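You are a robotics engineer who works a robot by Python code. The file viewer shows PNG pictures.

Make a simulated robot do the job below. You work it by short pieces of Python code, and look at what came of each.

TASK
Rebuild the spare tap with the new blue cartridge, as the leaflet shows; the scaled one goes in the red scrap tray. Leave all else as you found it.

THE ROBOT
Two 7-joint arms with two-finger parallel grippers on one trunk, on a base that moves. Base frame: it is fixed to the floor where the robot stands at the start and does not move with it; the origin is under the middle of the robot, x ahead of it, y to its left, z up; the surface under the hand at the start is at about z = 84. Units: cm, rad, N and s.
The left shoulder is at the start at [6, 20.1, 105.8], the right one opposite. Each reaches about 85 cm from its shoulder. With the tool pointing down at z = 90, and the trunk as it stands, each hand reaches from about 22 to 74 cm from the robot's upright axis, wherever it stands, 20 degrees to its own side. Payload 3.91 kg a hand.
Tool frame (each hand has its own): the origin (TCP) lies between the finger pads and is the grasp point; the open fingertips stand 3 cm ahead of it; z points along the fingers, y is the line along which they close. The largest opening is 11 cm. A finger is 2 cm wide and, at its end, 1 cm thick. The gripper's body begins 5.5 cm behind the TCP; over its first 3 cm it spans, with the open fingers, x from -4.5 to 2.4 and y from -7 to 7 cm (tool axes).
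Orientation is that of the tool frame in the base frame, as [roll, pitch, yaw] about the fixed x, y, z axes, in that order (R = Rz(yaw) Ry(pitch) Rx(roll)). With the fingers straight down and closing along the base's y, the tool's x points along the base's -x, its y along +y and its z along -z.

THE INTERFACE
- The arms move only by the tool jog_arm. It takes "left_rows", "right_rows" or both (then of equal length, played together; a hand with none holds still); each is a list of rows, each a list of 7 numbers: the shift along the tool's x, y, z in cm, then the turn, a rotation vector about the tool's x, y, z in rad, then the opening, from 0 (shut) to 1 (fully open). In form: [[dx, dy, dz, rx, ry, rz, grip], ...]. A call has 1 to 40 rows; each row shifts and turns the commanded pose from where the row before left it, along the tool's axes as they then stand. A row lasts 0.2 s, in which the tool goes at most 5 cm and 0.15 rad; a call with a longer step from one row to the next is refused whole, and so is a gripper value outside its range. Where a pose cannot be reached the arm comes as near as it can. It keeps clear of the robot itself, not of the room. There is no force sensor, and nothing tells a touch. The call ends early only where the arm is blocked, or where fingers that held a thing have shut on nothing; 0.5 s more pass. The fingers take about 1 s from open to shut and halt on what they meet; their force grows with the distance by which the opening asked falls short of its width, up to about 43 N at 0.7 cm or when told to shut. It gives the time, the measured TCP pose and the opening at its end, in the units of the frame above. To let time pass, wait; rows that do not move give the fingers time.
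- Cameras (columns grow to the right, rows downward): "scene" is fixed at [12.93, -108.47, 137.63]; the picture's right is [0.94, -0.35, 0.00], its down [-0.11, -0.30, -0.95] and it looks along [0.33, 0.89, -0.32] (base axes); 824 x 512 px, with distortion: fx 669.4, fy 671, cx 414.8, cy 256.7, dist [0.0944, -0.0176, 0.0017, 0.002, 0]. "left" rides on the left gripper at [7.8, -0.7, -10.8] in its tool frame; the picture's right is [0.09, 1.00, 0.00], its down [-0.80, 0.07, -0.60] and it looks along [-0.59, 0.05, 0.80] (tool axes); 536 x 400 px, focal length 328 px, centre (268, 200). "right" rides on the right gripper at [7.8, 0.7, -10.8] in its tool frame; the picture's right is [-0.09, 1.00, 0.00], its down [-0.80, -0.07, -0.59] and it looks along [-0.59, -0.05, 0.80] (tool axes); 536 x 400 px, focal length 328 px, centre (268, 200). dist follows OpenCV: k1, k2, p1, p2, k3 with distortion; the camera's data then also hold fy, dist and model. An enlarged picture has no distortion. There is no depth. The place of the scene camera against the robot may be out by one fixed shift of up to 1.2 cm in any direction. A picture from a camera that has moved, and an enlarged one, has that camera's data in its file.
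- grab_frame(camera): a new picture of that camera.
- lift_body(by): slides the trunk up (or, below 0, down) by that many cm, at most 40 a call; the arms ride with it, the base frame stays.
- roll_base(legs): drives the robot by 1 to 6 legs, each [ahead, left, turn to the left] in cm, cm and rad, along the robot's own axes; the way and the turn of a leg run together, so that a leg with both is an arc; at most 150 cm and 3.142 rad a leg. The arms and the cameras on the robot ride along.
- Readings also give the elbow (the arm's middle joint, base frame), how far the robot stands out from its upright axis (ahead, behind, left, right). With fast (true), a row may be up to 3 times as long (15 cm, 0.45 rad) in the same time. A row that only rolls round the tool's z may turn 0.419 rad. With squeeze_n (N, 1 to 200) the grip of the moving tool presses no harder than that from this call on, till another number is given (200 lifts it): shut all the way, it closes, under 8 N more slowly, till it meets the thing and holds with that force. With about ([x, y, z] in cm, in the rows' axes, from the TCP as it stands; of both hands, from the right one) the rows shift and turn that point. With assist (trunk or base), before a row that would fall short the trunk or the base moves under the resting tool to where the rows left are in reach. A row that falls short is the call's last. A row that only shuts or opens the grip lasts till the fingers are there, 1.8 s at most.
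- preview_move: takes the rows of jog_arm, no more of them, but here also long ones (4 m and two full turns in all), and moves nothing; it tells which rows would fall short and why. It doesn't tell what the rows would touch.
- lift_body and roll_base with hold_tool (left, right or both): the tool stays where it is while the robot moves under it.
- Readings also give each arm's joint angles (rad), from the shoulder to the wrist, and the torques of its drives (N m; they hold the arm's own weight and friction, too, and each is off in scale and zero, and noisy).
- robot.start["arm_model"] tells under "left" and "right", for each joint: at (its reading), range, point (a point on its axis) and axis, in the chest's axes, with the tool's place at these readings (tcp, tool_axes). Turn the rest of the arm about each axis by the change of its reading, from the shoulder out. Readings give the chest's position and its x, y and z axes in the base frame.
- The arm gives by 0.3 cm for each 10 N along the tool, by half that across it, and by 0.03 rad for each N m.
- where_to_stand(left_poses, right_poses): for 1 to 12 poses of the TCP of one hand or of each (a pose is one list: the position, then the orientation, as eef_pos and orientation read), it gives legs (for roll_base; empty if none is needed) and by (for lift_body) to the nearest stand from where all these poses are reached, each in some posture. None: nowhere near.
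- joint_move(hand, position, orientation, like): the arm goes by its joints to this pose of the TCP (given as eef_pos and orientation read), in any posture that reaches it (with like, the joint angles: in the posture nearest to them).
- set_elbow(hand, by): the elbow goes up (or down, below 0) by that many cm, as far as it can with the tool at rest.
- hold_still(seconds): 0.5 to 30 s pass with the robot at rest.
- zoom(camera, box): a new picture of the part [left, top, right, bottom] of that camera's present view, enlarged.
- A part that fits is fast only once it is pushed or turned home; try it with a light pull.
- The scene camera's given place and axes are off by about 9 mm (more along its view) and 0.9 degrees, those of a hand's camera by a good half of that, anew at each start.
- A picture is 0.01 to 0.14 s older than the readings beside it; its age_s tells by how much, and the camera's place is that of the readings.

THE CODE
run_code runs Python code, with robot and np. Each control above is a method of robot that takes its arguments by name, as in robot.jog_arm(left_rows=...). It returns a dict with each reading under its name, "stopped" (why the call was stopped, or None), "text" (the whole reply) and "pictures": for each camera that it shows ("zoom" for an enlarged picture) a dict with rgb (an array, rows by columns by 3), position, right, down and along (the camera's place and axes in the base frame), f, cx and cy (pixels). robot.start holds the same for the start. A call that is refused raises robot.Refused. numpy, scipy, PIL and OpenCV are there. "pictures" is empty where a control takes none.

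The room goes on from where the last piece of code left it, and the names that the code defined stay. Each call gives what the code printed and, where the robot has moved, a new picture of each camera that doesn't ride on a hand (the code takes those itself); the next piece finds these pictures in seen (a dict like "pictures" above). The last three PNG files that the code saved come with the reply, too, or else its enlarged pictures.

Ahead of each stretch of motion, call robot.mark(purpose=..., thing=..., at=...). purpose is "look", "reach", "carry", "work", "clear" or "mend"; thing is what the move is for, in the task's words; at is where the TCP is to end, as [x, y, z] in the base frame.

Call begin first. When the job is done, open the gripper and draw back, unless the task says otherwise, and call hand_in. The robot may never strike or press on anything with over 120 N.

Request:
begin()

```text
The code runs in /workdir/runs/start0.
time_s: 0.0
left_eef_pos: [40.5, 18.62, 122.46]
left_orientation: [-3.14, -0.002, -3.141]
left_grip_width: 10.99
left_joint angles: [-0.384, 0.178, 0.01, 1.358, -0.328, 1.735, 0.361]
left_joint torques: [-2.96, -6.48, 1.89, -5.42, -0.03, 0.08, 0.04]
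left_elbow: [11.47, 29.48, 137.61]
right_eef_pos: [42.5, -13.87, 116.9]
right_orientation: [-3.141, -0.003, -3.141]
right_grip_width: 11.03
right_joint angles: [-0.401, 0.271, 0.04, 1.463, -0.326, 1.564, 0.468]
right_joint torques: [-3.46, -8.99, 2.16, -7.53, 0.08, -0.06, -0.02]
right_elbow: [14.03, -28.25, 137.67]
trunk travel left (down, up): [-50.2, 8.8]
robot x, y, heading: [-0.46, -0.2, 0.002]
stands out: [47.4, 28.7, 36.8, 35.4]
chest position: [0.17, -0.04, 105.69]
chest axes: [[1.0, 0.0, -0.0015], [0.0, 1.0, -0.0001], [0.0015, 0.0001, 1.0]]
at 0 s; pictures: scene
```

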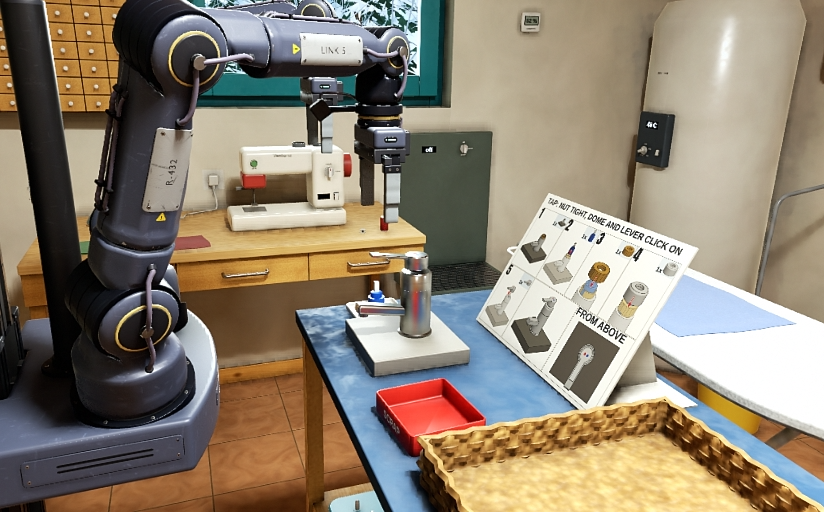

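```python
from PIL import Image
import json
def save(p,name):
    Image.fromarray(np.asarray(p['rgb']).astype(np.uint8)).save(name)
print({k:v for k,v in robot.start.items() if k not in('pictures','text')})
r=robot.zoom(camera='scene',box=[470,180,710,420]); save(r['pictures']['zoom'],'a.png'); print(r['text'])
r=robot.grab_frame(camera='left'); L0=r['pictures']['left']; save(L0,'b.png')
r=robot.grab_frame(camera='right'); R0=r['pictures']['right']; save(R0,'c.png')
print({k:v for k,v in R0.items() if k!='rgb'})
```

```text
{'stopped': None, 'time_s': 0.0, 'left_eef_pos': [40.5, 18.62, 122.46], 'left_orientation': [-3.14, -0.002, -3.141], 'left_grip_width': 10.99, 'left_joint angles': [-0.384, 0.178, 0.01, 1.358, -0.328, 1.735, 0.361], 'left_joint torques': [-2.96, -6.48, 1.89, -5.42, -0.03, 0.08, 0.04], 'left_elbow': [11.47, 29.48, 137.61], 'right_eef_pos': [42.5, -13.87, 116.9], 'right_orientation': [-3.141, -0.003, -3.141], 'right_grip_width': 11.03, 'right_joint angles': [-0.401, 0.271, 0.04, 1.463, -0.326, 1.564, 0.468], 'right_joint torques': [-3.46, -8.99, 2.16, -7.53, 0.08, -0.06, -0.02], 'right_elbow': [14.03, -28.25, 137.67], 'trunk travel left (down, up)': [-50.2, 8.8], 'robot x, y, heading': [-0.46, -0.2, 0.002], 'stands out': [47.4, 28.7, 36.8, 35.4], 'chest position': [0.17, -0.04, 105.69], 'chest axes': [[1.0, 0.0, -0.0015], [0.0, 1.0, -0.0001], [0.0015, 0.0001, 1.0]], 'arm_model': {'left': {'at': [-0.38345, 0.17733, 0.01082, 1.35874, -0.32882, 1.73538, 0.36093], 'range': [[-2.25147, 2.25147], [-1.46608, 2.05949], [-2.56563, 2.56563], [0.03491, 2.6529], [-2.86234, 2.86234], [-2.00713, 2.00713], [-3.00197, 3.00197]], 'point': [[5.87, 14.61, -15.09], [5.84, 20.13, 0.03], [7.49, 22.92, 9.64], [11.32, 29.44, 32.06], [20.53, 25.96, 33.71], [40.11, 18.57, 37.23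], [40.12, 18.57, 30.23]], 'axis': [[-0.0014, 0.3428, 0.9394], [0.3745, 0.8712, -0.3174], [-0.1621, -0.2755, -0.9476], [0.3844, 0.8668, -0.3178], [-0.9226, 0.3484, -0.1656], [0.3532, 0.9356, 0.0007], [-0.002, 0.0, 1.0]], 'slides': [False, False, False, False, False, False, False], 'tcp': [40.15, 18.57, 16.73], 'tool_axes': [[-1.0, 0.0, -0.002], [0.0, 1.0, 0.0], [0.002, 0.0, -1.0]]}, 'right': {'at': [-0.40108, 0.27018, 0.04049, 1.46171, -0.32603, 1.56469, 0.46845], 'range': [[-2.25147, 2.25147], [-1.46608, 2.05949], [-2.56563, 2.56563], [0.03491, 2.6529], [-2.86234, 2.86234], [-2.00713, 2.00713], [-3.00197, 3.00197]], 'point': [[5.87, -14.63, -15.09], [5.84, -20.15, 0.03], [8.32, -22.51, 9.57], [14.1, -28.02, 31.85], [23.01, -23.51, 31.8], [41.94, -13.93, 31.71], [41.95, -13.93, 24.71]], 'axis': [[0.0014, 0.343, -0.9394], [-0.3908, 0.8648, 0.3152], [0.2443, -0.2327, 0.9414], [-0.4265, 0.8461, 0.3198], [0.8923, 0.4514, -0.0043], [-0.4514, 0.8923, -0.0005], [0.0019, 0.0004, -1.0]], 'slides': [False, False, False, False, False, False, False], 'tcp': [41.98, -13.93, 11.21], 'tool_axes': [[-1.0, 0.0001, -0.0019], [0.0001, 1.0, 0.0004], [0.0019, 0.0004, -1.0]]}}}
2.15 times; it has an f, cx and cy of its own
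{'position': array([ 34.61, -13.03, 127.77]), 'right': array([0.09  , 0.9959, 0.0013]), 'down': array([ 0.8021, -0.0731,  0.5926]), 'along': array([ 0.5903, -0.0523, -0.8054]), 'f': 327.8, 'cx': 268.0, 'cy': 200.0, 'age_s': 0.018}
at 0 s; pictures: a.png, b.png, c.png
```

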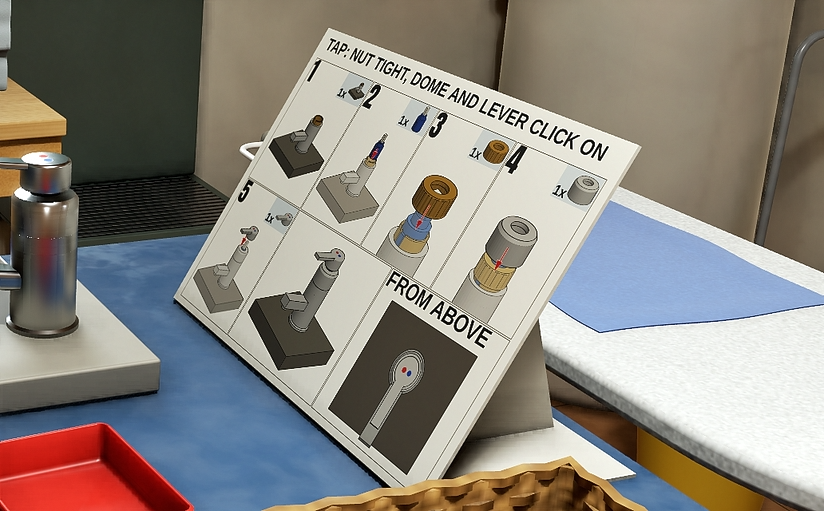

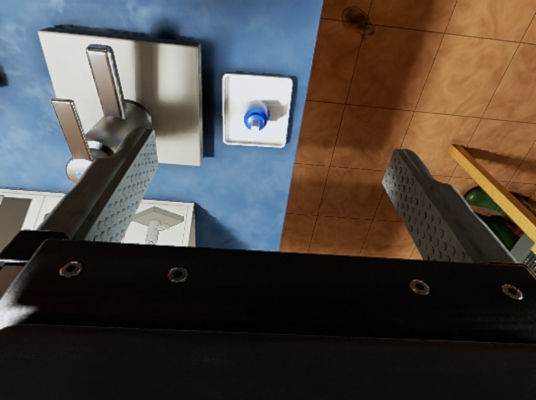

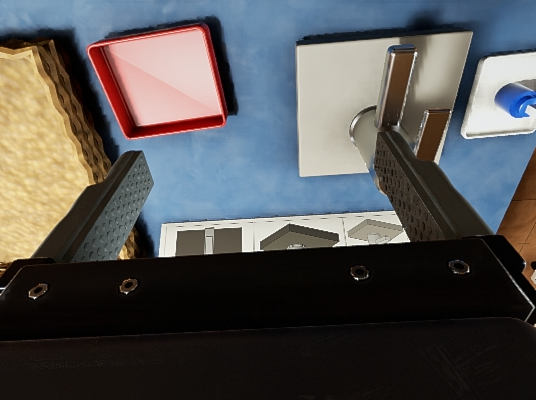

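```python
def Z(cam,box,name):
    r=robot.zoom(camera=cam,box=box); p=r['pictures']['zoom']; save(p,name); return p
a=Z('scene',[510,195,620,295],'a.png')
b=Z('scene',[570,225,690,335],'b.png')
c=Z('scene',[475,260,630,410],'c.png')
```

```text
at 0 s; pictures: a.png, b.png, c.png
```

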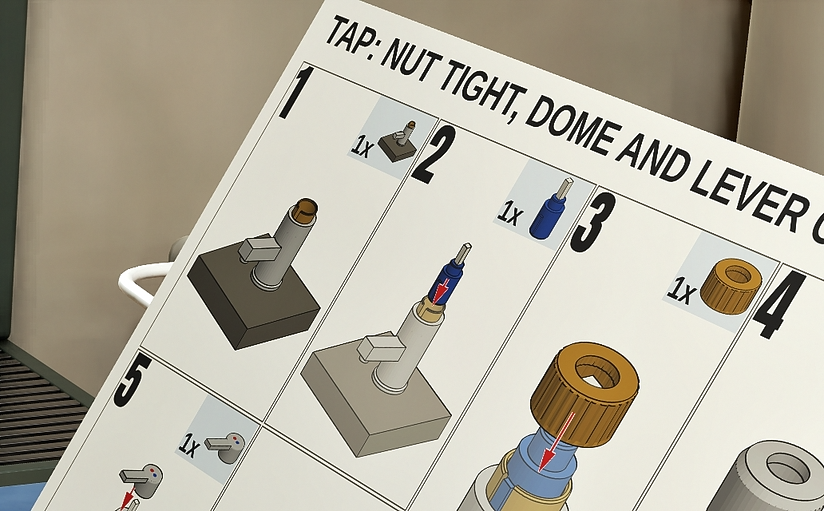

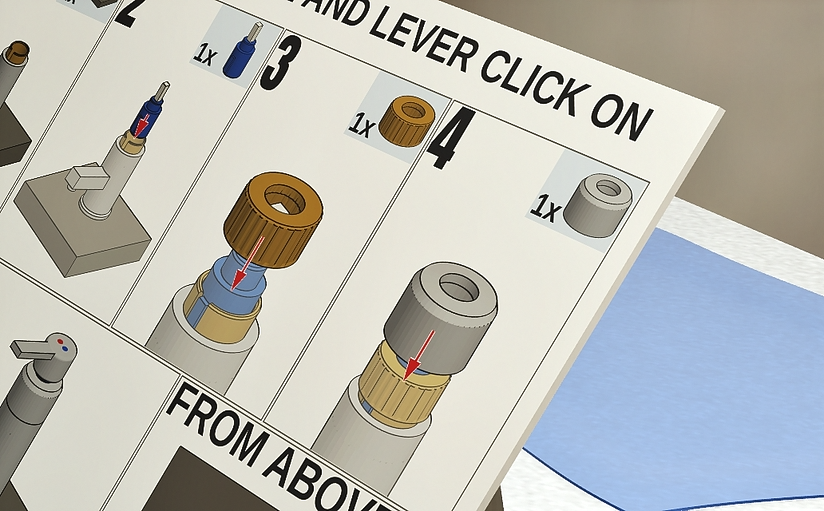

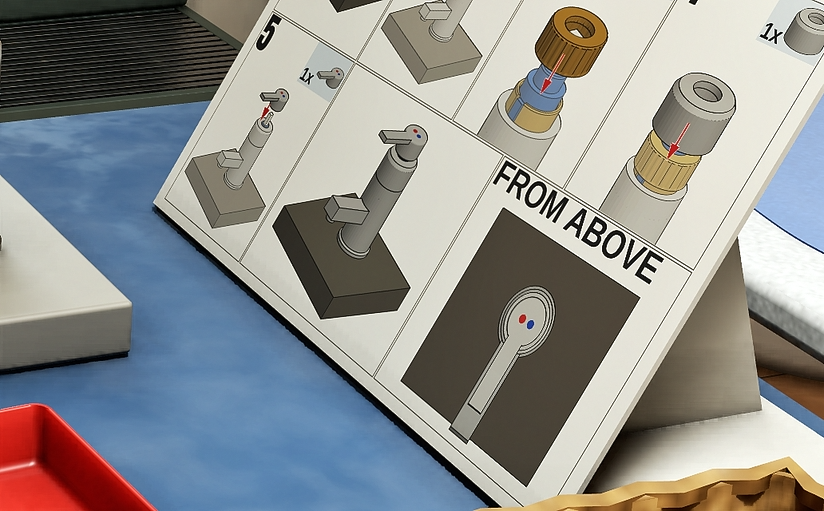

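```python
S1=Z('scene',[335,240,480,380],'a.png')
Lz=Z('left',[20,20,220,200],'b.png')
Lc=Z('left',[210,60,310,160],'c.png')
```

```text
at 0 s; pictures: a.png, b.png, c.png
```

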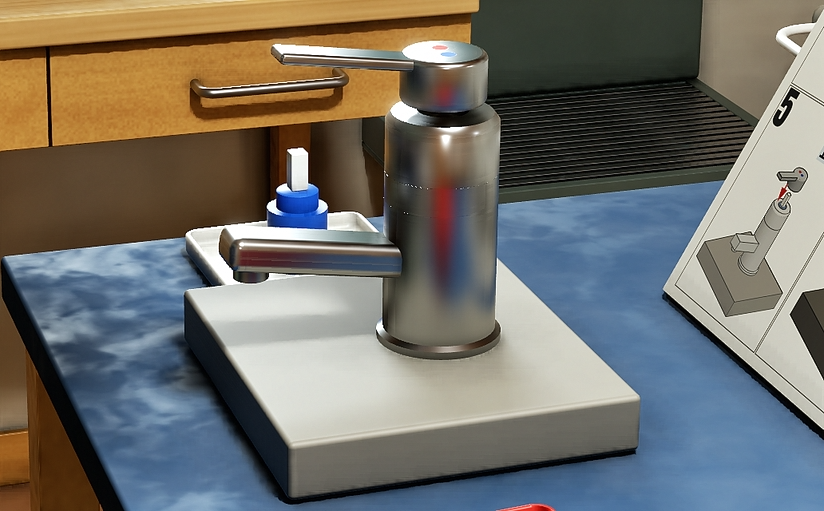

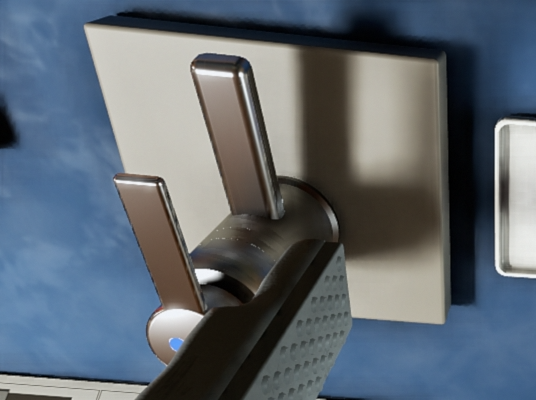

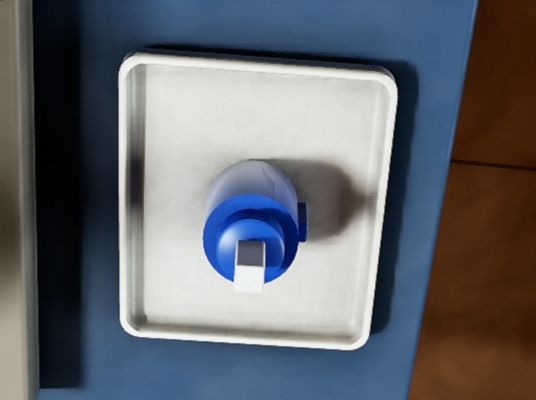

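```python
a=Z('scene',[520,225,590,290],'a.png')
b=Z('scene',[570,255,660,335],'b.png')
c=Z('scene',[350,265,420,330],'c.png')
for p in (S1,Lz,Lc,L0,R0): print({k:v for k,v in p.items() if k!='rgb'})
```

```text
{'position': array([  12.93, -108.47,  137.63]), 'right': array([ 0.9367, -0.3501,  0.    ]), 'down': array([-0.112 , -0.2996, -0.9475]), 'along': array([ 0.3318,  0.8875, -0.3198]), 'f': 2458.7, 'cx': 438.8, 'cy': 61.0, 'age_s': 0.038}
{'position': array([ 32.85,  17.93, 133.24]), 'right': array([-8.780e-02,  9.961e-01,  9.000e-04]), 'down': array([0.8016, 0.0701, 0.5938]), 'along': array([ 0.5914,  0.0529, -0.8047]), 'f': 728.4, 'cx': 595.6, 'cy': 400.0, 'age_s': 0.022}
{'position': array([ 32.85,  17.93, 133.24]), 'right': array([-8.780e-02,  9.961e-01,  9.000e-04]), 'down': array([0.8016, 0.0701, 0.5938]), 'along': array([ 0.5914,  0.0529, -0.8047]), 'f': 1311.1, 'cx': 300.0, 'cy': 560.0, 'age_s': 0.022}
{'position': array([ 32.85,  17.93, 133.24]), 'right': array([-8.780e-02,  9.961e-01,  9.000e-04]), 'down': array([0.8016, 0.0701, 0.5938]), 'along': array([ 0.5914,  0.0529, -0.8047]), 'f': 327.8, 'cx': 268.0, 'cy': 200.0, 'age_s': 0.022}
{'position': array([ 34.61, -13.03, 127.77]), 'right': array([0.09  , 0.9959, 0.0013]), 'down': array([ 0.8021, -0.0731,  0.5926]), 'along': array([ 0.5903, -0.0523, -0.8054]), 'f': 327.8, 'cx': 268.0, 'cy': 200.0, 'age_s': 0.018}
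at 0 s; pictures: a.png, b.png, c.png
```

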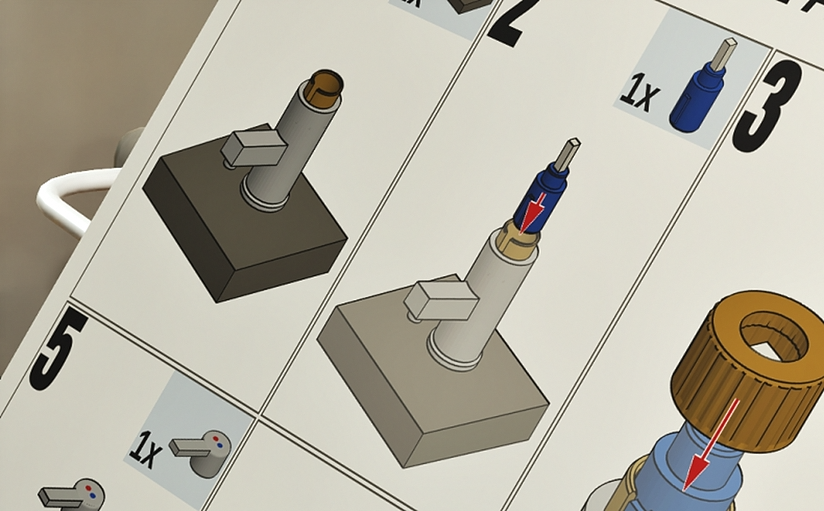

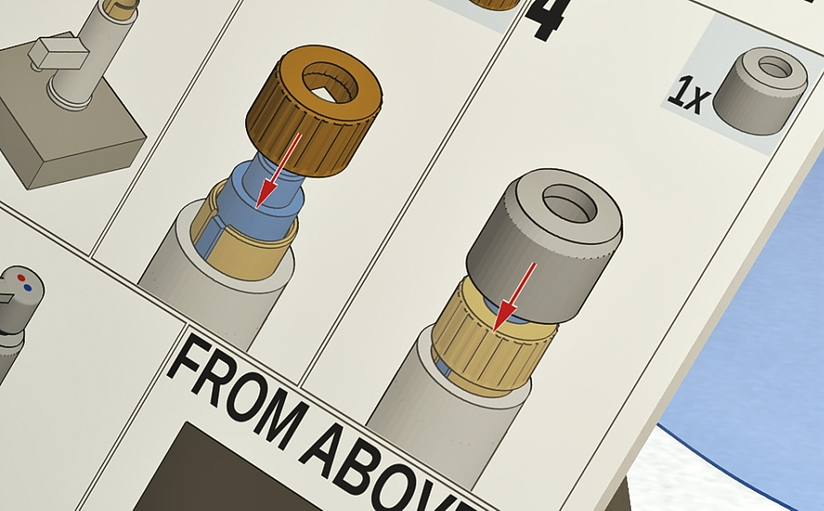

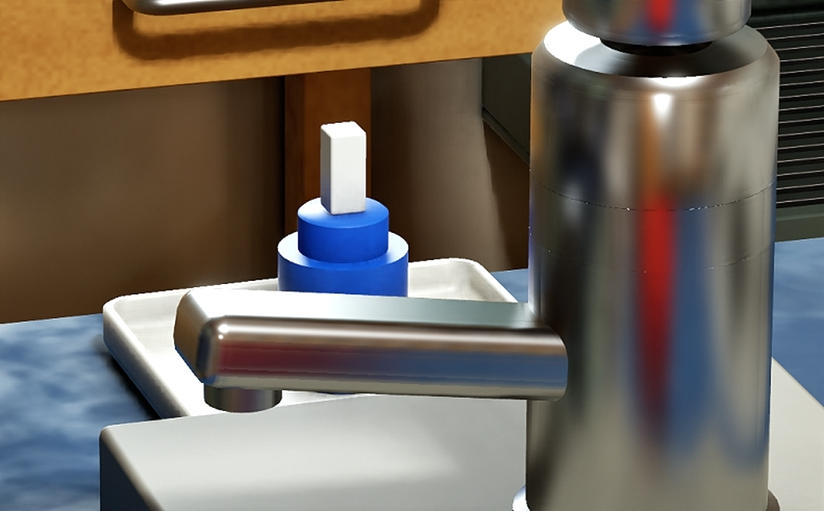

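```python
from scipy.spatial.transform import Rotation as Rot
np.set_printoptions(precision=3,suppress=True)
def ray(p,u,v):
    d=np.array(p['along'])+np.array(p['right'])*(u-p['cx'])/p['f']+np.array(p['down'])*(v-p['cy'])/p.get('fy',p['f'])
    return np.array(p['position'],float),d/np.linalg.norm(d)
def proj(p,X):
    d=np.asarray(X,float)-p['position']; z=d@p['along']
    return np.stack([p['cx']+p['f']*(d@p['right'])/z,p['cy']+p['f']*(d@p['down'])/z],-1)
def onz(p,u,v,z):
    o,d=ray(p,u,v); return o+d*(z-o[2])/d[2]
def tri(*obs):
    A=np.zeros((3,3));b=np.zeros(3);rs=[ray(*o) for o in obs]
    for o,d in rs:
        M=np.eye(3)-np.outer(d,d);A+=M;b+=M@o
    X=np.linalg.solve(A,b)
    return X,[round(float(np.linalg.norm(np.cross(X-o,d))),2) for o,d in rs]
Rz_=Z('right',[280,10,536,200],'a.png')
Rc=Z('right',[456,50,536,140],'b.png')
Rt=Z('right',[60,0,260,160],'c.png')
print('c1',tri((S1,291,443),(R0,297,42),(Lz,85,25)), tri((R0,297,42),(Lz,85,25)))
print('c2',tri((S1,639,396),(R0,300,176)))
print('c3',tri((S1,185,291),(R0,473,32),(Lz,445,53)),tri((R0,473,32),(Lz,445,53)))
print('stem top',tri((S1,297,150),(Lc,249,279)))
print('blue dot',tri((S1,448,54),(Lz,177,344)))
print('lever tip',tri((S1,277,46),(Lz,138,178),(R0,437,111)),tri((Lz,138,178),(R0,437,111)))
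```

```text
c1 (array([ 42.718, -10.813,  85.211]), [0.73, 0.57, 0.75]) (array([ 42.669, -10.373,  87.073]), [0.16, 0.16])
c2 (array([ 61.003, -10.366,  84.311]), [1.09, 1.09])
c3 (array([43.169, 10.03 , 84.171]), [0.77, 0.97, 0.51]) (array([43.104,  9.825, 86.036]), [0.37, 0.37])
stem top (array([52.379, 17.991, 88.032]), [0.91, 0.91])
blue dot (array([ 54.111,  -1.983, 100.17 ]), [1.07, 1.07])
lever tip (array([ 45.506,  -0.628, 101.34 ]), [0.99, 0.61, 0.8]) (array([ 45.42 ,  -0.528, 102.642]), [0.08, 0.08])
at 0 s; pictures: a.png, b.png, c.png
```

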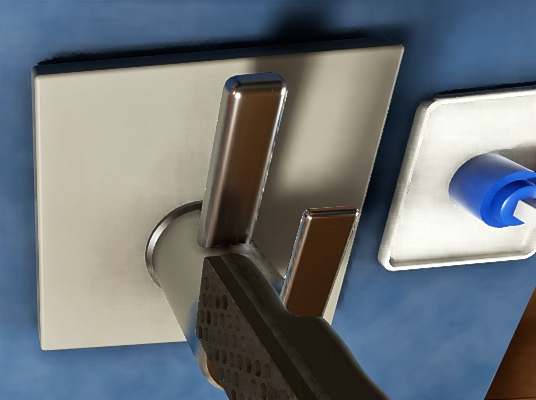

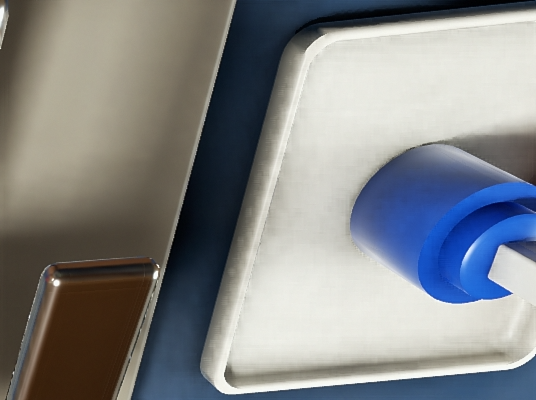

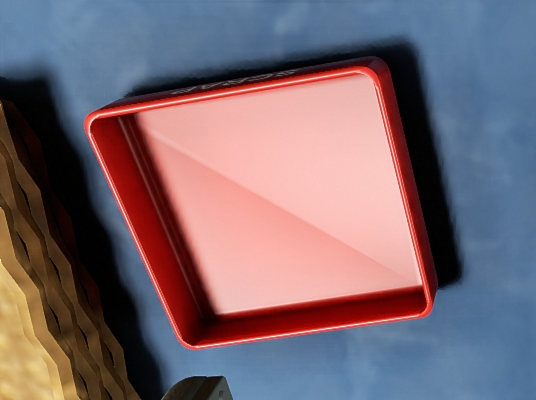

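```python
SF=Z('scene',[290,110,430,240],'a.png')
def Rm(o): return Rot.from_euler('xyz',o).as_matrix()
st=robot.start
for h in('left','right'):
    P=np.array(st[h+'_eef_pos']);R=Rm(st[h+'_orientation'])
    for y in(-6.5,-5.5,5.5,6.5):
        print(h,y,[proj(SF,P+R@np.array([x,y,3])) for x in(-1,1)])
RF1=Z('right',[90,130,190,230],'b.png')
RF2=Z('right',[350,110,450,210],'c.png')
P=np.array(st['right_eef_pos']);R=Rm(st['right_orientation'])
for y,p in((-5.5,RF1),(-6.5,RF1),(5.5,RF2),(6.5,RF2)):
    print(y,[proj(p,P+R@np.array([x,y,3])) for x in(-1,1)])
```

```text
left -6.5 [array([293.563,  97.995]), array([250.974, 100.174])]
left -5.5 [array([288.439,  95.041]), array([246.131,  97.188])]
left 5.5 [array([236.597,  65.155]), array([197.151,  66.993])]
left 6.5 [array([232.259,  62.654]), array([193.054,  64.468])]
right -6.5 [array([567.021, 374.298]), array([514.544, 378.958])]
right -5.5 [array([557.993, 367.979]), array([505.938, 372.552])]
right 5.5 [array([468.607, 305.412]), array([420.788, 309.17 ])]
right 6.5 [array([461.286, 300.288]), array([413.819, 303.983])]
-5.5 [array([346.771, 230.709]), array([298.506,  92.103])]
-6.5 [array([270.394, 236.632]), array([216.492,  98.938])]
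5.5 [array([179.444, 243.035]), array([198.351,  93.768])]
6.5 [array([261.859, 236.644]), array([287.373,  86.348])]
at 0 s; pictures: a.png, b.png, c.png
```

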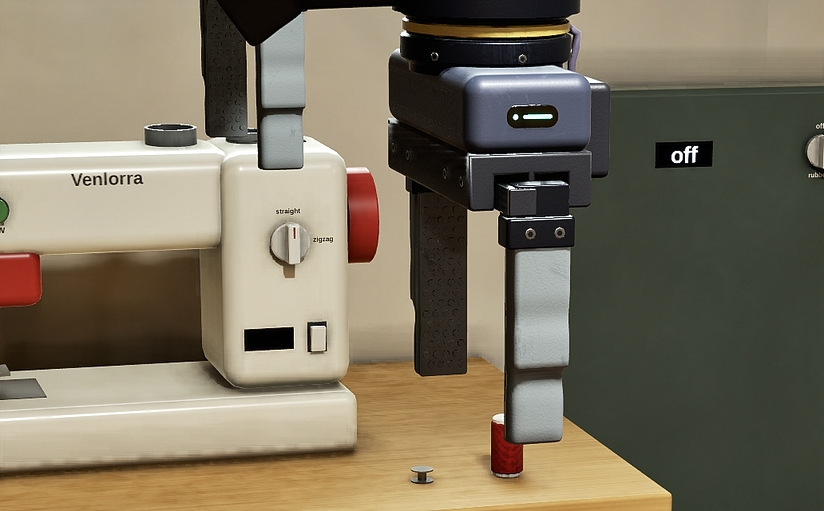

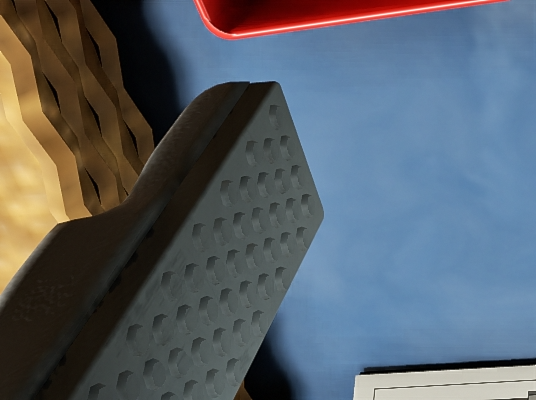

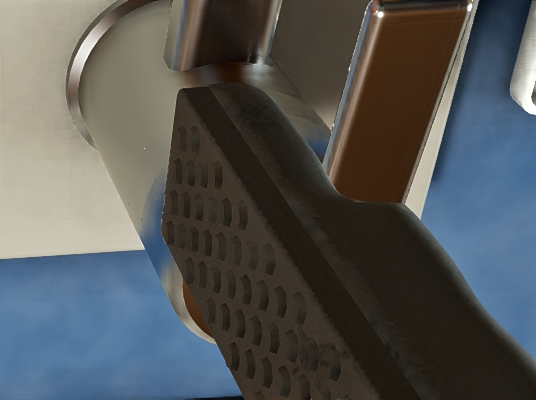

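```python
LF1=Z('left',[100,105,200,205],'a.png')
LF2=Z('left',[350,125,450,225],'b.png')
ST=Z('scene',[365,365,500,465],'c.png')
P=np.array(st['left_eef_pos']);R=Rm(st['left_orientation'])
for y,p in((-5.5,LF1),(5.5,LF2)):
    print(y,[proj(p,P+R@np.array([x,y,3])) for x in(-1,1)])
```

```text
-5.5 [array([282.175, 249.705]), array([260.874,  96.994])]
5.5 [array([167.441, 234.272]), array([215.371,  92.442])]
at 0 s; pictures: a.png, b.png, c.png
```

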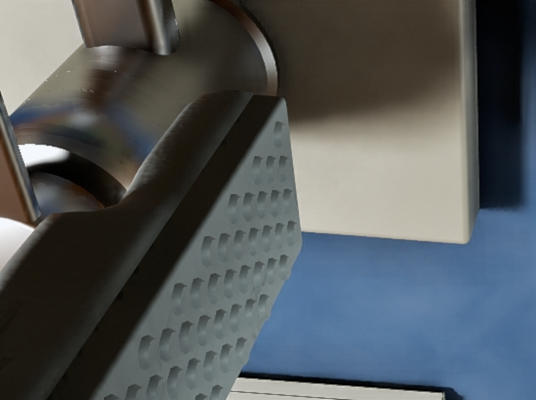

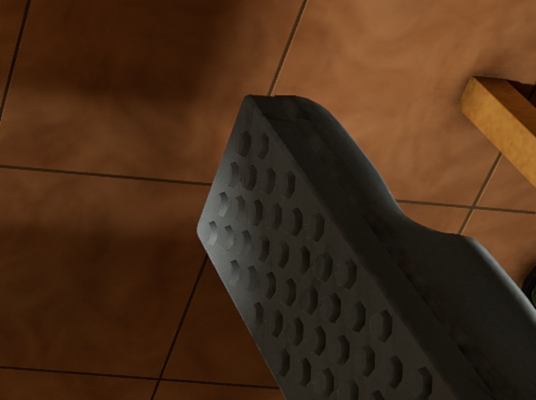

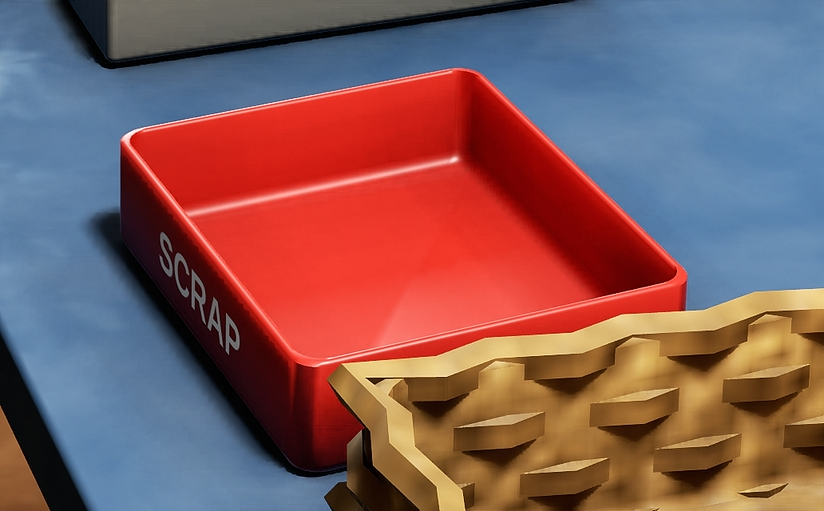

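```python
from scipy.optimize import least_squares
for p in (S1,SF,ST): p['cam']='scene'
for p in (L0,Lz,Lc,LF1,LF2): p['cam']='left'
for p in (R0,Rz_,Rc,Rt,RF1,RF2): p['cam']='right'
CAL={c:np.zeros(6) for c in('scene','left','right')}
def Z(cam,box,name=None):
    r=robot.zoom(camera=cam,box=[int(round(b)) for b in box]); p=r['pictures']['zoom']; p['cam']=cam
    if name: save(p,name)
    return p
def G(cam,name=None):
    r=robot.grab_frame(camera=cam); p=r['pictures'][cam]; p['cam']=cam
    if name: save(p,name)
    return p
def C(p,cal=None):
    c=(cal or CAL)[p['cam']]
    A=np.array([p['right'],p['down'],p['along']]).T
    B=A@Rot.from_rotvec(c[3:]).as_matrix()
    q={k:p[k] for k in('f','cx','cy')}
    q.update(position=np.array(p['position'])+A@c[:3],right=B[:,0],down=B[:,1],along=B[:,2]); return q
def tp(s,h,v): return np.array(s[h+'_eef_pos'])+Rm(s[h+'_orientation'])@np.array(v,float)
FIX=[]
for p,h,y,a,b in [(RF1,'right',-5.5,(324,216),(278,81)),(RF2,'right',5.5,(162,232),(178,87)),(LF1,'left',-5.5,(302,247),(285,96)),(LF2,'left',5.5,(196,233),(247,94)),
   (SF,'right',5.5,(467,374),(419,377)),(SF,'right',-6.5,(563,441),(512,445)),(SF,'left',-6.5,(303,168),(261,170)),(SF,'left',5.5,(248,136),(208,138))]:
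    FIX+= [(p,tp(st,h,[-1,y,3]),a,3),(p,tp(st,h,[1,y,3]),b,3)]
PTS={'c1':[(S1,291,443),(Rz_,34,71),(Lz,85,25)],
'c2':[(S1,639,395),(Rz_,41,349)],
'c3':[(S1,185,291),(Rz_,404,45),(Lz,445,53)],
'stem':[(S1,297,150),(Lc,249,279)],
'blue':[(S1,448,54),(Lz,177,344)],
'ltip':[(S1,277,45),(Lz,138,178),(Rz_,332,211)],
'stip':[(S1,234,230),(Lz,219,64),(Rz_,256,83)],
't1':[(ST,128,132),(Rt,379,64)],'t2':[(ST,464,69),(Rt,428,313)],'t3':[(ST,684,275),(Rt,186,346)],'t4':[(ST,309,363),(Rt,88,119)],
}
def BA():
    names=list(PTS); cams=list(CAL)
    x0=np.concatenate([CAL[c] for c in cams]+[tri(*[(C(o[0]),o[1],o[2]) for o in PTS[n]])[0] for n in names])
    def f(x):
        cal={c:x[6*i:6*i+6] for i,c in enumerate(cams)}
        r=[]
        for c in cams:
            s=(1.0,0.016) if c=='scene' else (0.35,0.006)
            r+=list(cal[c][:3]/s[0])+list(cal[c][3:]/s[1])
        for p,X,uv,s in FIX: r+=list((proj(C(p,cal),X)-uv)/s)
        for i,n in enumerate(names):
            X=x[18+3*i:21+3*i]
            for o in PTS[n]: r+=list((proj(C(o[0],cal),X)-o[1:3])/max(1.5,o[0]['f']*0.0015))
        return np.array(r)
    s=least_squares(f,x0)
    for i,c in enumerate(cams): CAL[c]=s.x[6*i:6*i+6]; print(c,CAL[c])
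    out={n:s.x[18+3*i:21+3*i] for i,n in enumerate(names)}
    for n in names: print(n,out[n],[tuple(np.round(proj(C(o[0]),out[n])-o[1:3],1).tolist()) for o in PTS[n]])
    print('fix',[tuple(np.round(proj(C(p),X)-uv,1).tolist()) for p,X,uv,_ in FIX]); print('cost',s.cost)
    return out
W=BA()
```

```text
scene [ 0.49   0.341 -1.619  0.028 -0.002 -0.016]
left [-0.287 -0.062  0.138 -0.003 -0.001  0.001]
right [ 0.107  0.16   0.021  0.002  0.009 -0.007]
c1 [ 42.746 -10.271  87.467] [(-2.0, -4.7), (-1.4, 2.5), (1.4, -2.7)]
c2 [ 60.644 -10.185  87.031] [(0.0, -0.0), (0.0, -0.0)]
c3 [42.899  9.669 86.941] [(-0.3, 1.1), (-0.1, -2.8), (-0.4, 3.2)]
stem [51.884 17.568 91.602] [(4.3, -2.1), (0.2, -0.8)]
blue [ 53.809  -1.255 102.592] [(1.9, -1.5), (0.1, -0.4)]
ltip [ 45.179  -0.39  103.3  ] [(0.2, 4.0), (-0.4, 0.6), (0.5, -0.3)]
stip [42.738 -0.415 93.882] [(-3.4, 6.3), (-0.9, 0.2), (1.1, 0.7)]
t1 [ 40.091 -20.247  87.233] [(-8.4, 1.6), (-0.1, 0.9)]
t2 [ 51.658 -19.881  87.429] [(7.6, -3.5), (0.1, -1.1)]
t3 [ 52.574 -33.179  87.315] [(0.5, -0.3), (0.0, -0.1)]
t4 [ 41.203 -33.921  87.236] [(0.8, -0.2), (0.0, -0.1)]
fix [(1.8, 1.6), (-0.5, -3.9), (-2.3, 3.9), (0.8, -0.9), (1.8, 2.7), (-1.4, -0.2), (0.1, 0.7), (-0.3, -3.3), (1.6, -0.4), (2.6, -0.5), (-0.0, 1.0), (-0.7, 0.7), (-1.4, 0.3), (-1.3, -0.3), (-1.3, -0.6), (-0.1, -1.4)]
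cost 27.495113045296126
at 0 s; pictures: none, as the robot has not moved
```

```python
import cv2
S2=Z('scene',[365,245,455,305],'a.png')
def onplane_axis(p,u,v,ax):
    # intersect with the vertical plane through ax facing the camera -> (lateral, z)
    q=C(p);o,d=ray(q,u,v); n=np.array([ax[0]-o[0],ax[1]-o[1],0]);n/=np.linalg.norm(n)
    t=((np.array([ax[0],ax[1],0])-o)@n)/(d@n); X=o+t*d
    lat=np.array([n[1],-n[0],0]); return round(float((X-[ax[0],ax[1],0])@lat),2),round(float(X[2]),2)
AX=np.array([53.8,-0.5])
for n,uv in dict(hubTL=(401,52),hubTR=(488,53),hubBL=(400,95),hubBR=(487,98),domeSL=(385,119),domeSR=(501,120),seamL=(384,170),seamR=(499,175),flL=(376,330),flR=(501,331)).items():
    print(n,onplane_axis(S1,*uv,AX))
CX=np.array([51.9,17.55])
for n,uv in dict(stTL=(287,150),stTR=(308,150),stB=(297,188),nL=(277,188),nR=(318,188),bL=(267,207),bR=(328,207)).items():
    print(n,onplane_axis(S1,*uv,CX))
```

```text
hubTL (-2.15, 102.37)
hubTR (2.18, 102.39)
hubBL (-2.17, 100.12)
hubBR (2.18, 100.04)
domeSL (-2.91, 98.85)
domeSR (2.91, 98.89)
seamL (-2.94, 96.13)
seamR (2.87, 95.96)
flL (-3.29, 87.38)
flR (3.16, 87.44)
stTL (-0.83, 91.49)
stTR (0.38, 91.48)
stB (-0.26, 89.17)
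nL (-1.41, 89.17)
nR (0.95, 89.16)
bL (-1.99, 88.01)
bR (1.53, 87.99)
at 0 s; pictures: a.png
```

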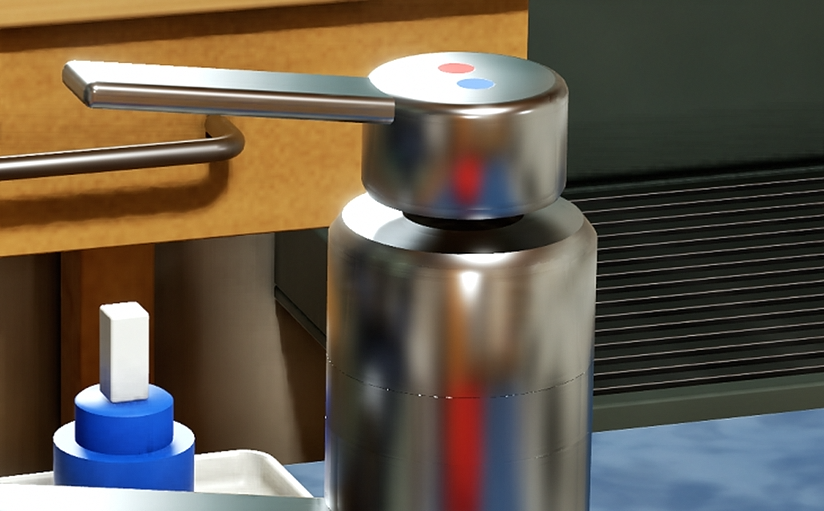

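```python
from scipy.spatial.transform import Slerp
STATE=dict(robot.start)
RD=np.diag([-1.,1,-1])
def RY(deg): return Rot.from_euler('z',deg,degrees=True).as_matrix()@RD
GR={'left':1.0,'right':1.0}
def pose(h): return np.array(STATE[h+'_eef_pos'],float),Rm(STATE[h+'_orientation'])
def yaw_of(R): 
    M=R@RD.T; return np.degrees(np.arctan2(M[1,0],M[0,0]))
def show(hs=('left','right')):
    for h in hs:
        P,R=pose(h)
        print(h,P,'yaw %.1f'%yaw_of(R),'zaxis',R[:,2],'w',STATE[h+'_grip_width'],'q',STATE[h+'_joint angles'],'tq',STATE[h+'_joint torques'])
    print('t',STATE['time_s'],'stopped',STATE['stopped'],'chest',STATE['chest position'])
def to_rows(P,R,Ps,Rs,gs):
    rows=[]
    for p,r,g in zip(Ps,Rs,gs):
        rows.append([float(x) for x in list(R.T@(p-P))+list(Rot.from_matrix(R.T@r).as_rotvec())+[g]]); P,R=p,r
    return rows
def blend(pts,rad):
    pts=[np.array(p,float) for p in pts]; out=[pts[0]]
    for i in range(1,len(pts)-1):
        a,b,c=pts[i-1:i+2]; la,lc=np.linalg.norm(a-b),np.linalg.norm(c-b)
        r=rad[i-1] if isinstance(rad,(list,tuple)) else rad
        ra=min(r,la*(1 if i==1 else .5)); rc=min(r,lc*(1 if i==len(pts)-2 else .5))
        p0=b+(a-b)/la*ra;p2=b+(c-b)/lc*rc
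        for t in np.linspace(0,1,15): out.append((1-t)**2*p0+2*t*(1-t)*b+t*t*p2)
    out.append(pts[-1]); return np.array(out)
def prof(n):
    k=min(3,max(1,n//3)); w=np.ones(n)
    for i in range(k): w[i]=w[n-1-i]=(i+1)/(k+1)
    return np.cumsum(w)/w.sum()
def path(h,wps,R1=None,g=None,v=3.5,rad=3,rwin=(0,1),gwin=(0,0.8),n=None,start=None):
    P,R=start or pose(h); R1=R if R1 is None else R1; g0=GR[h]; g=g0 if g is None else g
    pl=blend([P]+list(wps),rad); s=np.r_[0,np.cumsum(np.linalg.norm(np.diff(pl,axis=0),axis=1))]+np.arange(len(pl))*1e-9
    sl=Slerp([0,1],Rot.from_matrix([R,R1]))
    for m in ([n] if n else range(2,41)):
        u=prof(m)
        Ps=np.stack([np.interp(u*s[-1],s,pl[:,k]) for k in range(3)],1)
        Rs=sl(np.clip((u-rwin[0])/(rwin[1]-rwin[0]),0,1)).as_matrix()
        gs=g0+(g-g0)*np.clip((u-gwin[0])/(gwin[1]-gwin[0]),0,1)
        rows=to_rows(P,R,Ps,Rs,gs); a=np.array(rows)
        if np.linalg.norm(a[:,:3],axis=1).max()<=v and np.linalg.norm(a[:,3:6],axis=1).max()<=0.145: break
    return rows
LOG=[]
def jog(left=None,right=None,quiet=False,**kw):
    global STATE
    if left and right:
        n=max(len(left),len(right))
        left=left+[[0]*6+[left[-1][6]]]*(n-len(left)); right=right+[[0]*6+[right[-1][6]]]*(n-len(right))
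    if left: kw['left_rows']=left
    if right: kw['right_rows']=right
    r=robot.jog_arm(**kw)
    if left: GR['left']=left[-1][6]
    if right: GR['right']=right[-1][6]
    STATE={**STATE,**{k:v for k,v in r.items() if k!='pictures'}}; LOG.append(STATE)
    if not quiet: show([h for h,x in(('left',left),('right',right)) if x])
    if r['stopped']: print(r['text'])
    return r
rows=path('left',[[53.8,-0.5,116],[53.8,-0.5,108]],RY(0),g=0.66,rad=8)
print(len(rows),robot.preview_move(left_rows=rows)['text'])
robot.mark(purpose='reach',thing='lever',at=[53.8,-0.5,103.2])
r=jog(left=rows); print(r['text'])
L1=G('left','a.png'); L1z=Z('left',[170,60,370,260],'b.png'); S3=Z('scene',[360,200,470,300],'c.png'); st1=dict(STATE)
```

```text
12 every row is in reach
left [ 53.62  -0.67 108.  ] yaw 0.3 zaxis [-0.003 -0.002 -1.   ] w 7.31 q [-0.503, 0.824, 0.038, 1.03, -0.33, 1.478, 0.597] tq [-5.9, -15.53, 1.73, -5.35, 0.0, 0.03, 0.07]
t 3.4 stopped None chest [0.25, -0.06, 105.78]
time_s: 3.4
left_eef_pos: [53.62, -0.67, 108.0]
left_orientation: [-3.14, -0.003, -3.137]
left_grip_width: 7.31
left_joint angles: [-0.503, 0.824, 0.038, 1.03, -0.33, 1.478, 0.597]
left_joint torques: [-5.9, -15.53, 1.73, -5.35, 0.0, 0.03, 0.07]
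left_elbow: [27.73, 16.84, 131.74]
right_eef_pos: [42.22, -14.0, 116.86]
right_orientation: [-3.141, -0.003, -3.141]
right_grip_width: 11.03
right_joint angles: [-0.401, 0.269, 0.04, 1.463, -0.326, 1.566, 0.469]
right_joint torques: [-3.53, -8.71, 2.12, -7.3, 0.01, -0.06, -0.04]
right_elbow: [14.03, -28.25, 137.67]
left joints allow a turn about the tool's z of: [3.84, -2.793]
trunk travel left (down, up): [-50.2, 8.8]
robot x, y, heading: [-0.46, -0.2, 0.002]
stands out: [58.9, 28.7, 29.6, 35.5]
chest position: [0.25, -0.06, 105.78]
chest axes: [[1.0, 0.0, -0.002], [0.0, 1.0, 0.0004], [0.002, -0.0004, 1.0]]
at 3 s; pictures: scene, a.png, b.png, c.png
```

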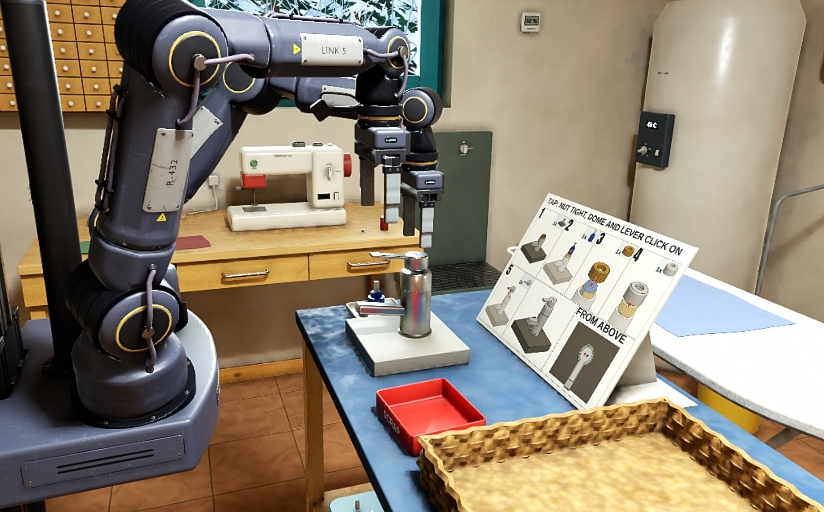

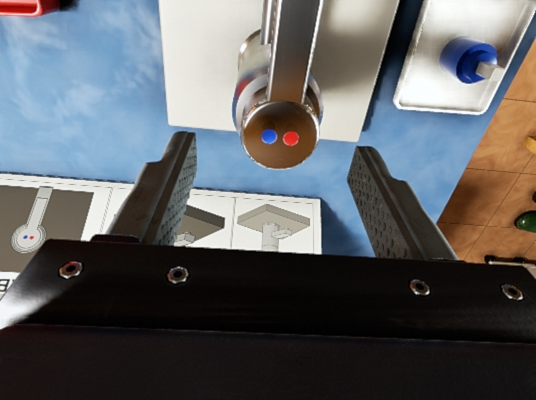

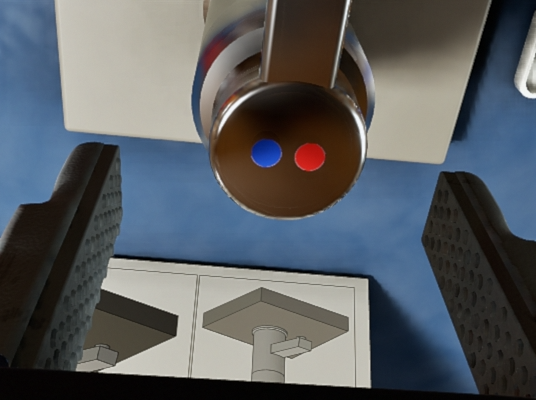

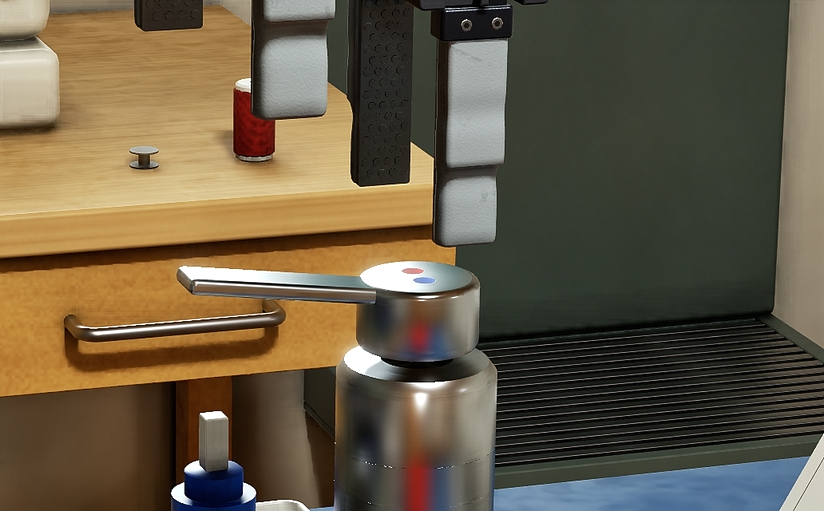

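```python
NOM={'left':(np.array([7.8,-0.7,-10.8]),None),'right':(np.array([7.8,0.7,-10.8]),None)}
for h,p in(('left',L0),('right',R0)):
    A=np.array([p['right'],p['down'],p['along']]).T
    U,_,Vt=np.linalg.svd(Rm(st[h+'_orientation']).T@A); NOM[h]=(NOM[h][0],U@Vt)
STA={}   # station -> hand -> (P,R) readings
DS={}    # fitted corrections
def station(k,s):
    for h in('left','right'):
        STA[k,h]=(np.array(s[h+'_eef_pos'],float),Rm(s[h+'_orientation']))
station(0,st);station(1,st1)
for p in (S1,S2,SF,ST,L0,Lz,Lc,LF1,LF2,R0,Rz_,Rc,Rt,RF1,RF2): p['st']=0
for p in (L1,L1z,S3): p['st']=1
def Z(cam,box,name=None):
    r=robot.zoom(camera=cam,box=[int(round(b)) for b in box]); p=r['pictures']['zoom']; p['cam']=cam; p['st']=len(LOG); station(len(LOG),STATE)
    if name: save(p,name)
    return p
def G(cam,name=None):
    r=robot.grab_frame(camera=cam); p=r['pictures'][cam]; p['cam']=cam; p['st']=len(LOG); station(len(LOG),STATE)
    if name: save(p,name)
    return p
def TP(k,h,ds=None):
    d=(DS if ds is None else ds).get((k,h),np.zeros(6)); P,R=STA[k,h]
    return P+d[:3],Rot.from_rotvec(d[3:]).as_matrix()@R
def C(p,cal=None,ds=None,tool=False):
    cam=p['cam']; c=(cal or CAL)[cam]
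    if cam=='scene': o=np.array(p['position']);A=np.array([p['right'],p['down'],p['along']]).T
    else:
        P,R=(np.zeros(3),np.eye(3)) if tool else TP(p['st'],cam,ds); o=P+R@NOM[cam][0];A=R@NOM[cam][1]
    B=A@Rot.from_rotvec(c[3:]).as_matrix()
    q={k:p[k] for k in('f','cx','cy')}
    q.update(position=o+A@c[:3],right=B[:,0],down=B[:,1],along=B[:,2]); return q
FIX=[]
def addf(p,h,y,a,b,s=2.5):
    if a: FIX.append((p,h,np.array([-1,y,3.]),a,s))
    if b: FIX.append((p,h,np.array([1,y,3.]),b,s))
for a in [(RF1,'right',-5.5,(324,216),(278,81)),(RF2,'right',5.5,(162,232),(178,87)),(LF1,'left',-5.5,(302,247),(285,96)),(LF2,'left',5.5,(196,233),(247,94)),
   (SF,'right',5.5,(467,374),(419,377)),(SF,'right',-6.5,(563,441),(512,445)),(SF,'left',-6.5,(303,168),(261,170)),(SF,'left',5.5,(248,136),(208,138)),
   (S3,'left',3.64,(411,183),(358,187)),(S3,'left',-4.64,(496,241),(441,247)),(L1z,'left',-3.64,(122,211),(119,145)),(L1z,'left',3.64,(421,238),(441,171))]: addf(*a)
PTS['blue']=[(S2,475.5,84),(Lz,177,344),(L1z,266,153)]
PTS['red']=[(S2,456,68),(L1z,310,157)]
PTS['c2']+=[(L1z,65,130)]
PTS['c4']=[(Lz,444,323),(L1z,444,163)]
PTS['stem']+=[(L1,494,73)]
def BA(verbose=True):
    names=list(PTS); cams=list(CAL)
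    keys=sorted({(p['st'],h) for p,h,*_ in FIX}|{(o[0]['st'],o[0]['cam']) for n in names for o in PTS[n] if o[0]['cam']!='scene'})
    x0=np.concatenate([CAL[c] for c in cams]+[DS.get(k,np.zeros(6)) for k in keys]+[tri(*[(C(o[0]),o[1],o[2]) for o in PTS[n]])[0] for n in names])
    o0=18+6*len(keys)
    def f(x):
        cal={c:x[6*i:6*i+6] for i,c in enumerate(cams)}; ds={k:x[18+6*i:24+6*i] for i,k in enumerate(keys)}
        r=[]
        for c in cams:
            s=(1.0,0.016) if c=='scene' else (0.35,0.006)
            r+=list(cal[c][:3]/s[0])+list(cal[c][3:]/s[1])
        for k in keys: r+=list(ds[k][:3]/0.1)+list(ds[k][3:]/0.002)
        for p,h,X,uv,s in FIX:
            P,R=TP(p['st'],h,ds); r+=list((proj(C(p,cal,ds),P+R@X)-uv)/s)
        for i,n in enumerate(names):
            X=x[o0+3*i:o0+3+3*i]
            for o in PTS[n]: r+=list((proj(C(o[0],cal,ds),X)-o[1:3])/(max(1.5,o[0]['f']*0.0015)*(0.3 if n in PREC else 1)))
        return np.array(r)
    s=least_squares(f,x0,loss='soft_l1',f_scale=1.5)
    for i,c in enumerate(cams): CAL[c]=s.x[6*i:6*i+6]; print(c,CAL[c])
    for i,k in enumerate(keys): DS[k]=s.x[18+6*i:24+6*i]; print(k,DS[k])
    out={n:s.x[o0+3*i:o0+3+3*i] for i,n in enumerate(names)}
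    for n in names: print(n,out[n],[tuple(np.round(proj(C(o[0]),out[n])-o[1:3],1).tolist()) for o in PTS[n]])
    print('fix',[tuple(np.round(proj(C(p),TP(p['st'],h)[0]+TP(p['st'],h)[1]@X)-uv,1).tolist()) for p,h,X,uv,_ in FIX]); print('cost',s.cost)
    return out
PREC={'blue','red'}
W=BA()
top=(W['blue']+W['red'])/2; P,R=TP(1,'left'); print('top',top,'in tool',R.T@(top-P))
def circ(c,r,n=72): 
    t=np.linspace(0,2*np.pi,n); return np.array(c)+np.stack([r*np.cos(t),r*np.sin(t),0*t],1)
def overlay(p,curves,name,tool=False):
    im=np.ascontiguousarray(np.asarray(p['rgb']).astype(np.uint8)).copy(); q=C(p,tool=tool)
    for cv in curves:
        for u,v in proj(q,np.atleast_2d(cv)): cv2.circle(im,(int(round(u*16)),int(round(v*16))),10,(0,255,0),-1,cv2.LINE_AA,4)
    Image.fromarray(im).save(name)
cs=[circ(top,2.15),circ([*top[:2],100.05],2.17),circ([*top[:2],98.85],2.9),circ([*top[:2],96.0],2.9)]
overlay(L1z,cs,'a.png');overlay(S2,cs,'b.png')
L1c=Z('left',[420,20,520,100],'c.png')
```

```text
scene [ 0.084  0.126 -1.383  0.027  0.001 -0.017]
left [-0.506  0.081  0.275  0.001  0.01   0.002]
right [ 0.228  0.031 -0.102 -0.001  0.009 -0.004]
(0, 'left') [ 0.037 -0.03  -0.054 -0.001  0.    -0.   ]
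(0, 'right') [-0.094  0.09   0.045 -0.     0.     0.001]
(1, 'left') [ 0.048 -0.04   0.006  0.001  0.    -0.   ]
c1 [ 42.824 -10.047  87.217] [(-1.1, -0.3), (-0.0, 2.8), (0.3, -2.5)]
c2 [ 60.581 -10.231  87.276] [(0.4, -2.3), (-2.0, 0.5), (1.1, -0.5)]
c3 [42.974  9.917 86.834] [(-0.6, 1.8), (0.2, -2.6), (-0.5, 5.8)]
stem [51.957 17.801 91.114] [(3.8, 4.8), (-0.8, -1.0), (2.5, 1.7)]
blue [ 53.786  -0.947 102.491] [(-0.3, -1.6), (0.2, -0.0), (-0.1, -0.0)]
ltip [ 45.219  -0.189 103.181] [(0.6, 5.9), (-0.5, 0.7), (0.5, -0.4)]
stip [42.781 -0.205 93.669] [(-3.3, 9.8), (-0.7, 0.3), (0.9, 0.5)]
t1 [ 40.057 -20.105  87.301] [(-8.9, 1.1), (-0.1, 0.7)]
t2 [ 51.659 -19.773  87.47 ] [(8.6, -2.9), (0.1, -0.9)]
t3 [ 52.517 -33.044  87.405] [(0.6, -0.3), (0.0, -0.1)]
t4 [ 41.154 -33.759  87.31 ] [(0.9, -0.2), (0.0, -0.1)]
red [ 53.805   0.25  102.468] [(0.5, -0.2), (0.0, -0.0)]
c4 [60.699  9.412 87.179] [(0.0, 0.1), (-0.0, -0.1)]
fix [(2.1, 2.7), (-0.7, -2.4), (-2.3, 2.5), (0.6, -2.2), (0.9, 2.3), (-1.1, -1.9), (-0.0, 0.9), (0.2, -3.0), (0.7, -1.0), (1.5, -1.1), (0.2, 1.1), (-0.5, 0.8), (0.1, 0.8), (0.1, 0.2), (-0.6, -0.5), (0.6, -1.3), (-0.8, -1.4), (0.4, -1.3), (-1.0, 1.9), (-0.6, 0.6), (1.7, 9.3), (1.7, -1.2), (-1.8, 3.7), (-1.7, -1.8)]
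cost 39.17499260716465
top [ 53.796  -0.349 102.479] in tool [-0.147  0.362  5.526]
at 3 s; pictures: a.png, b.png, c.png
```

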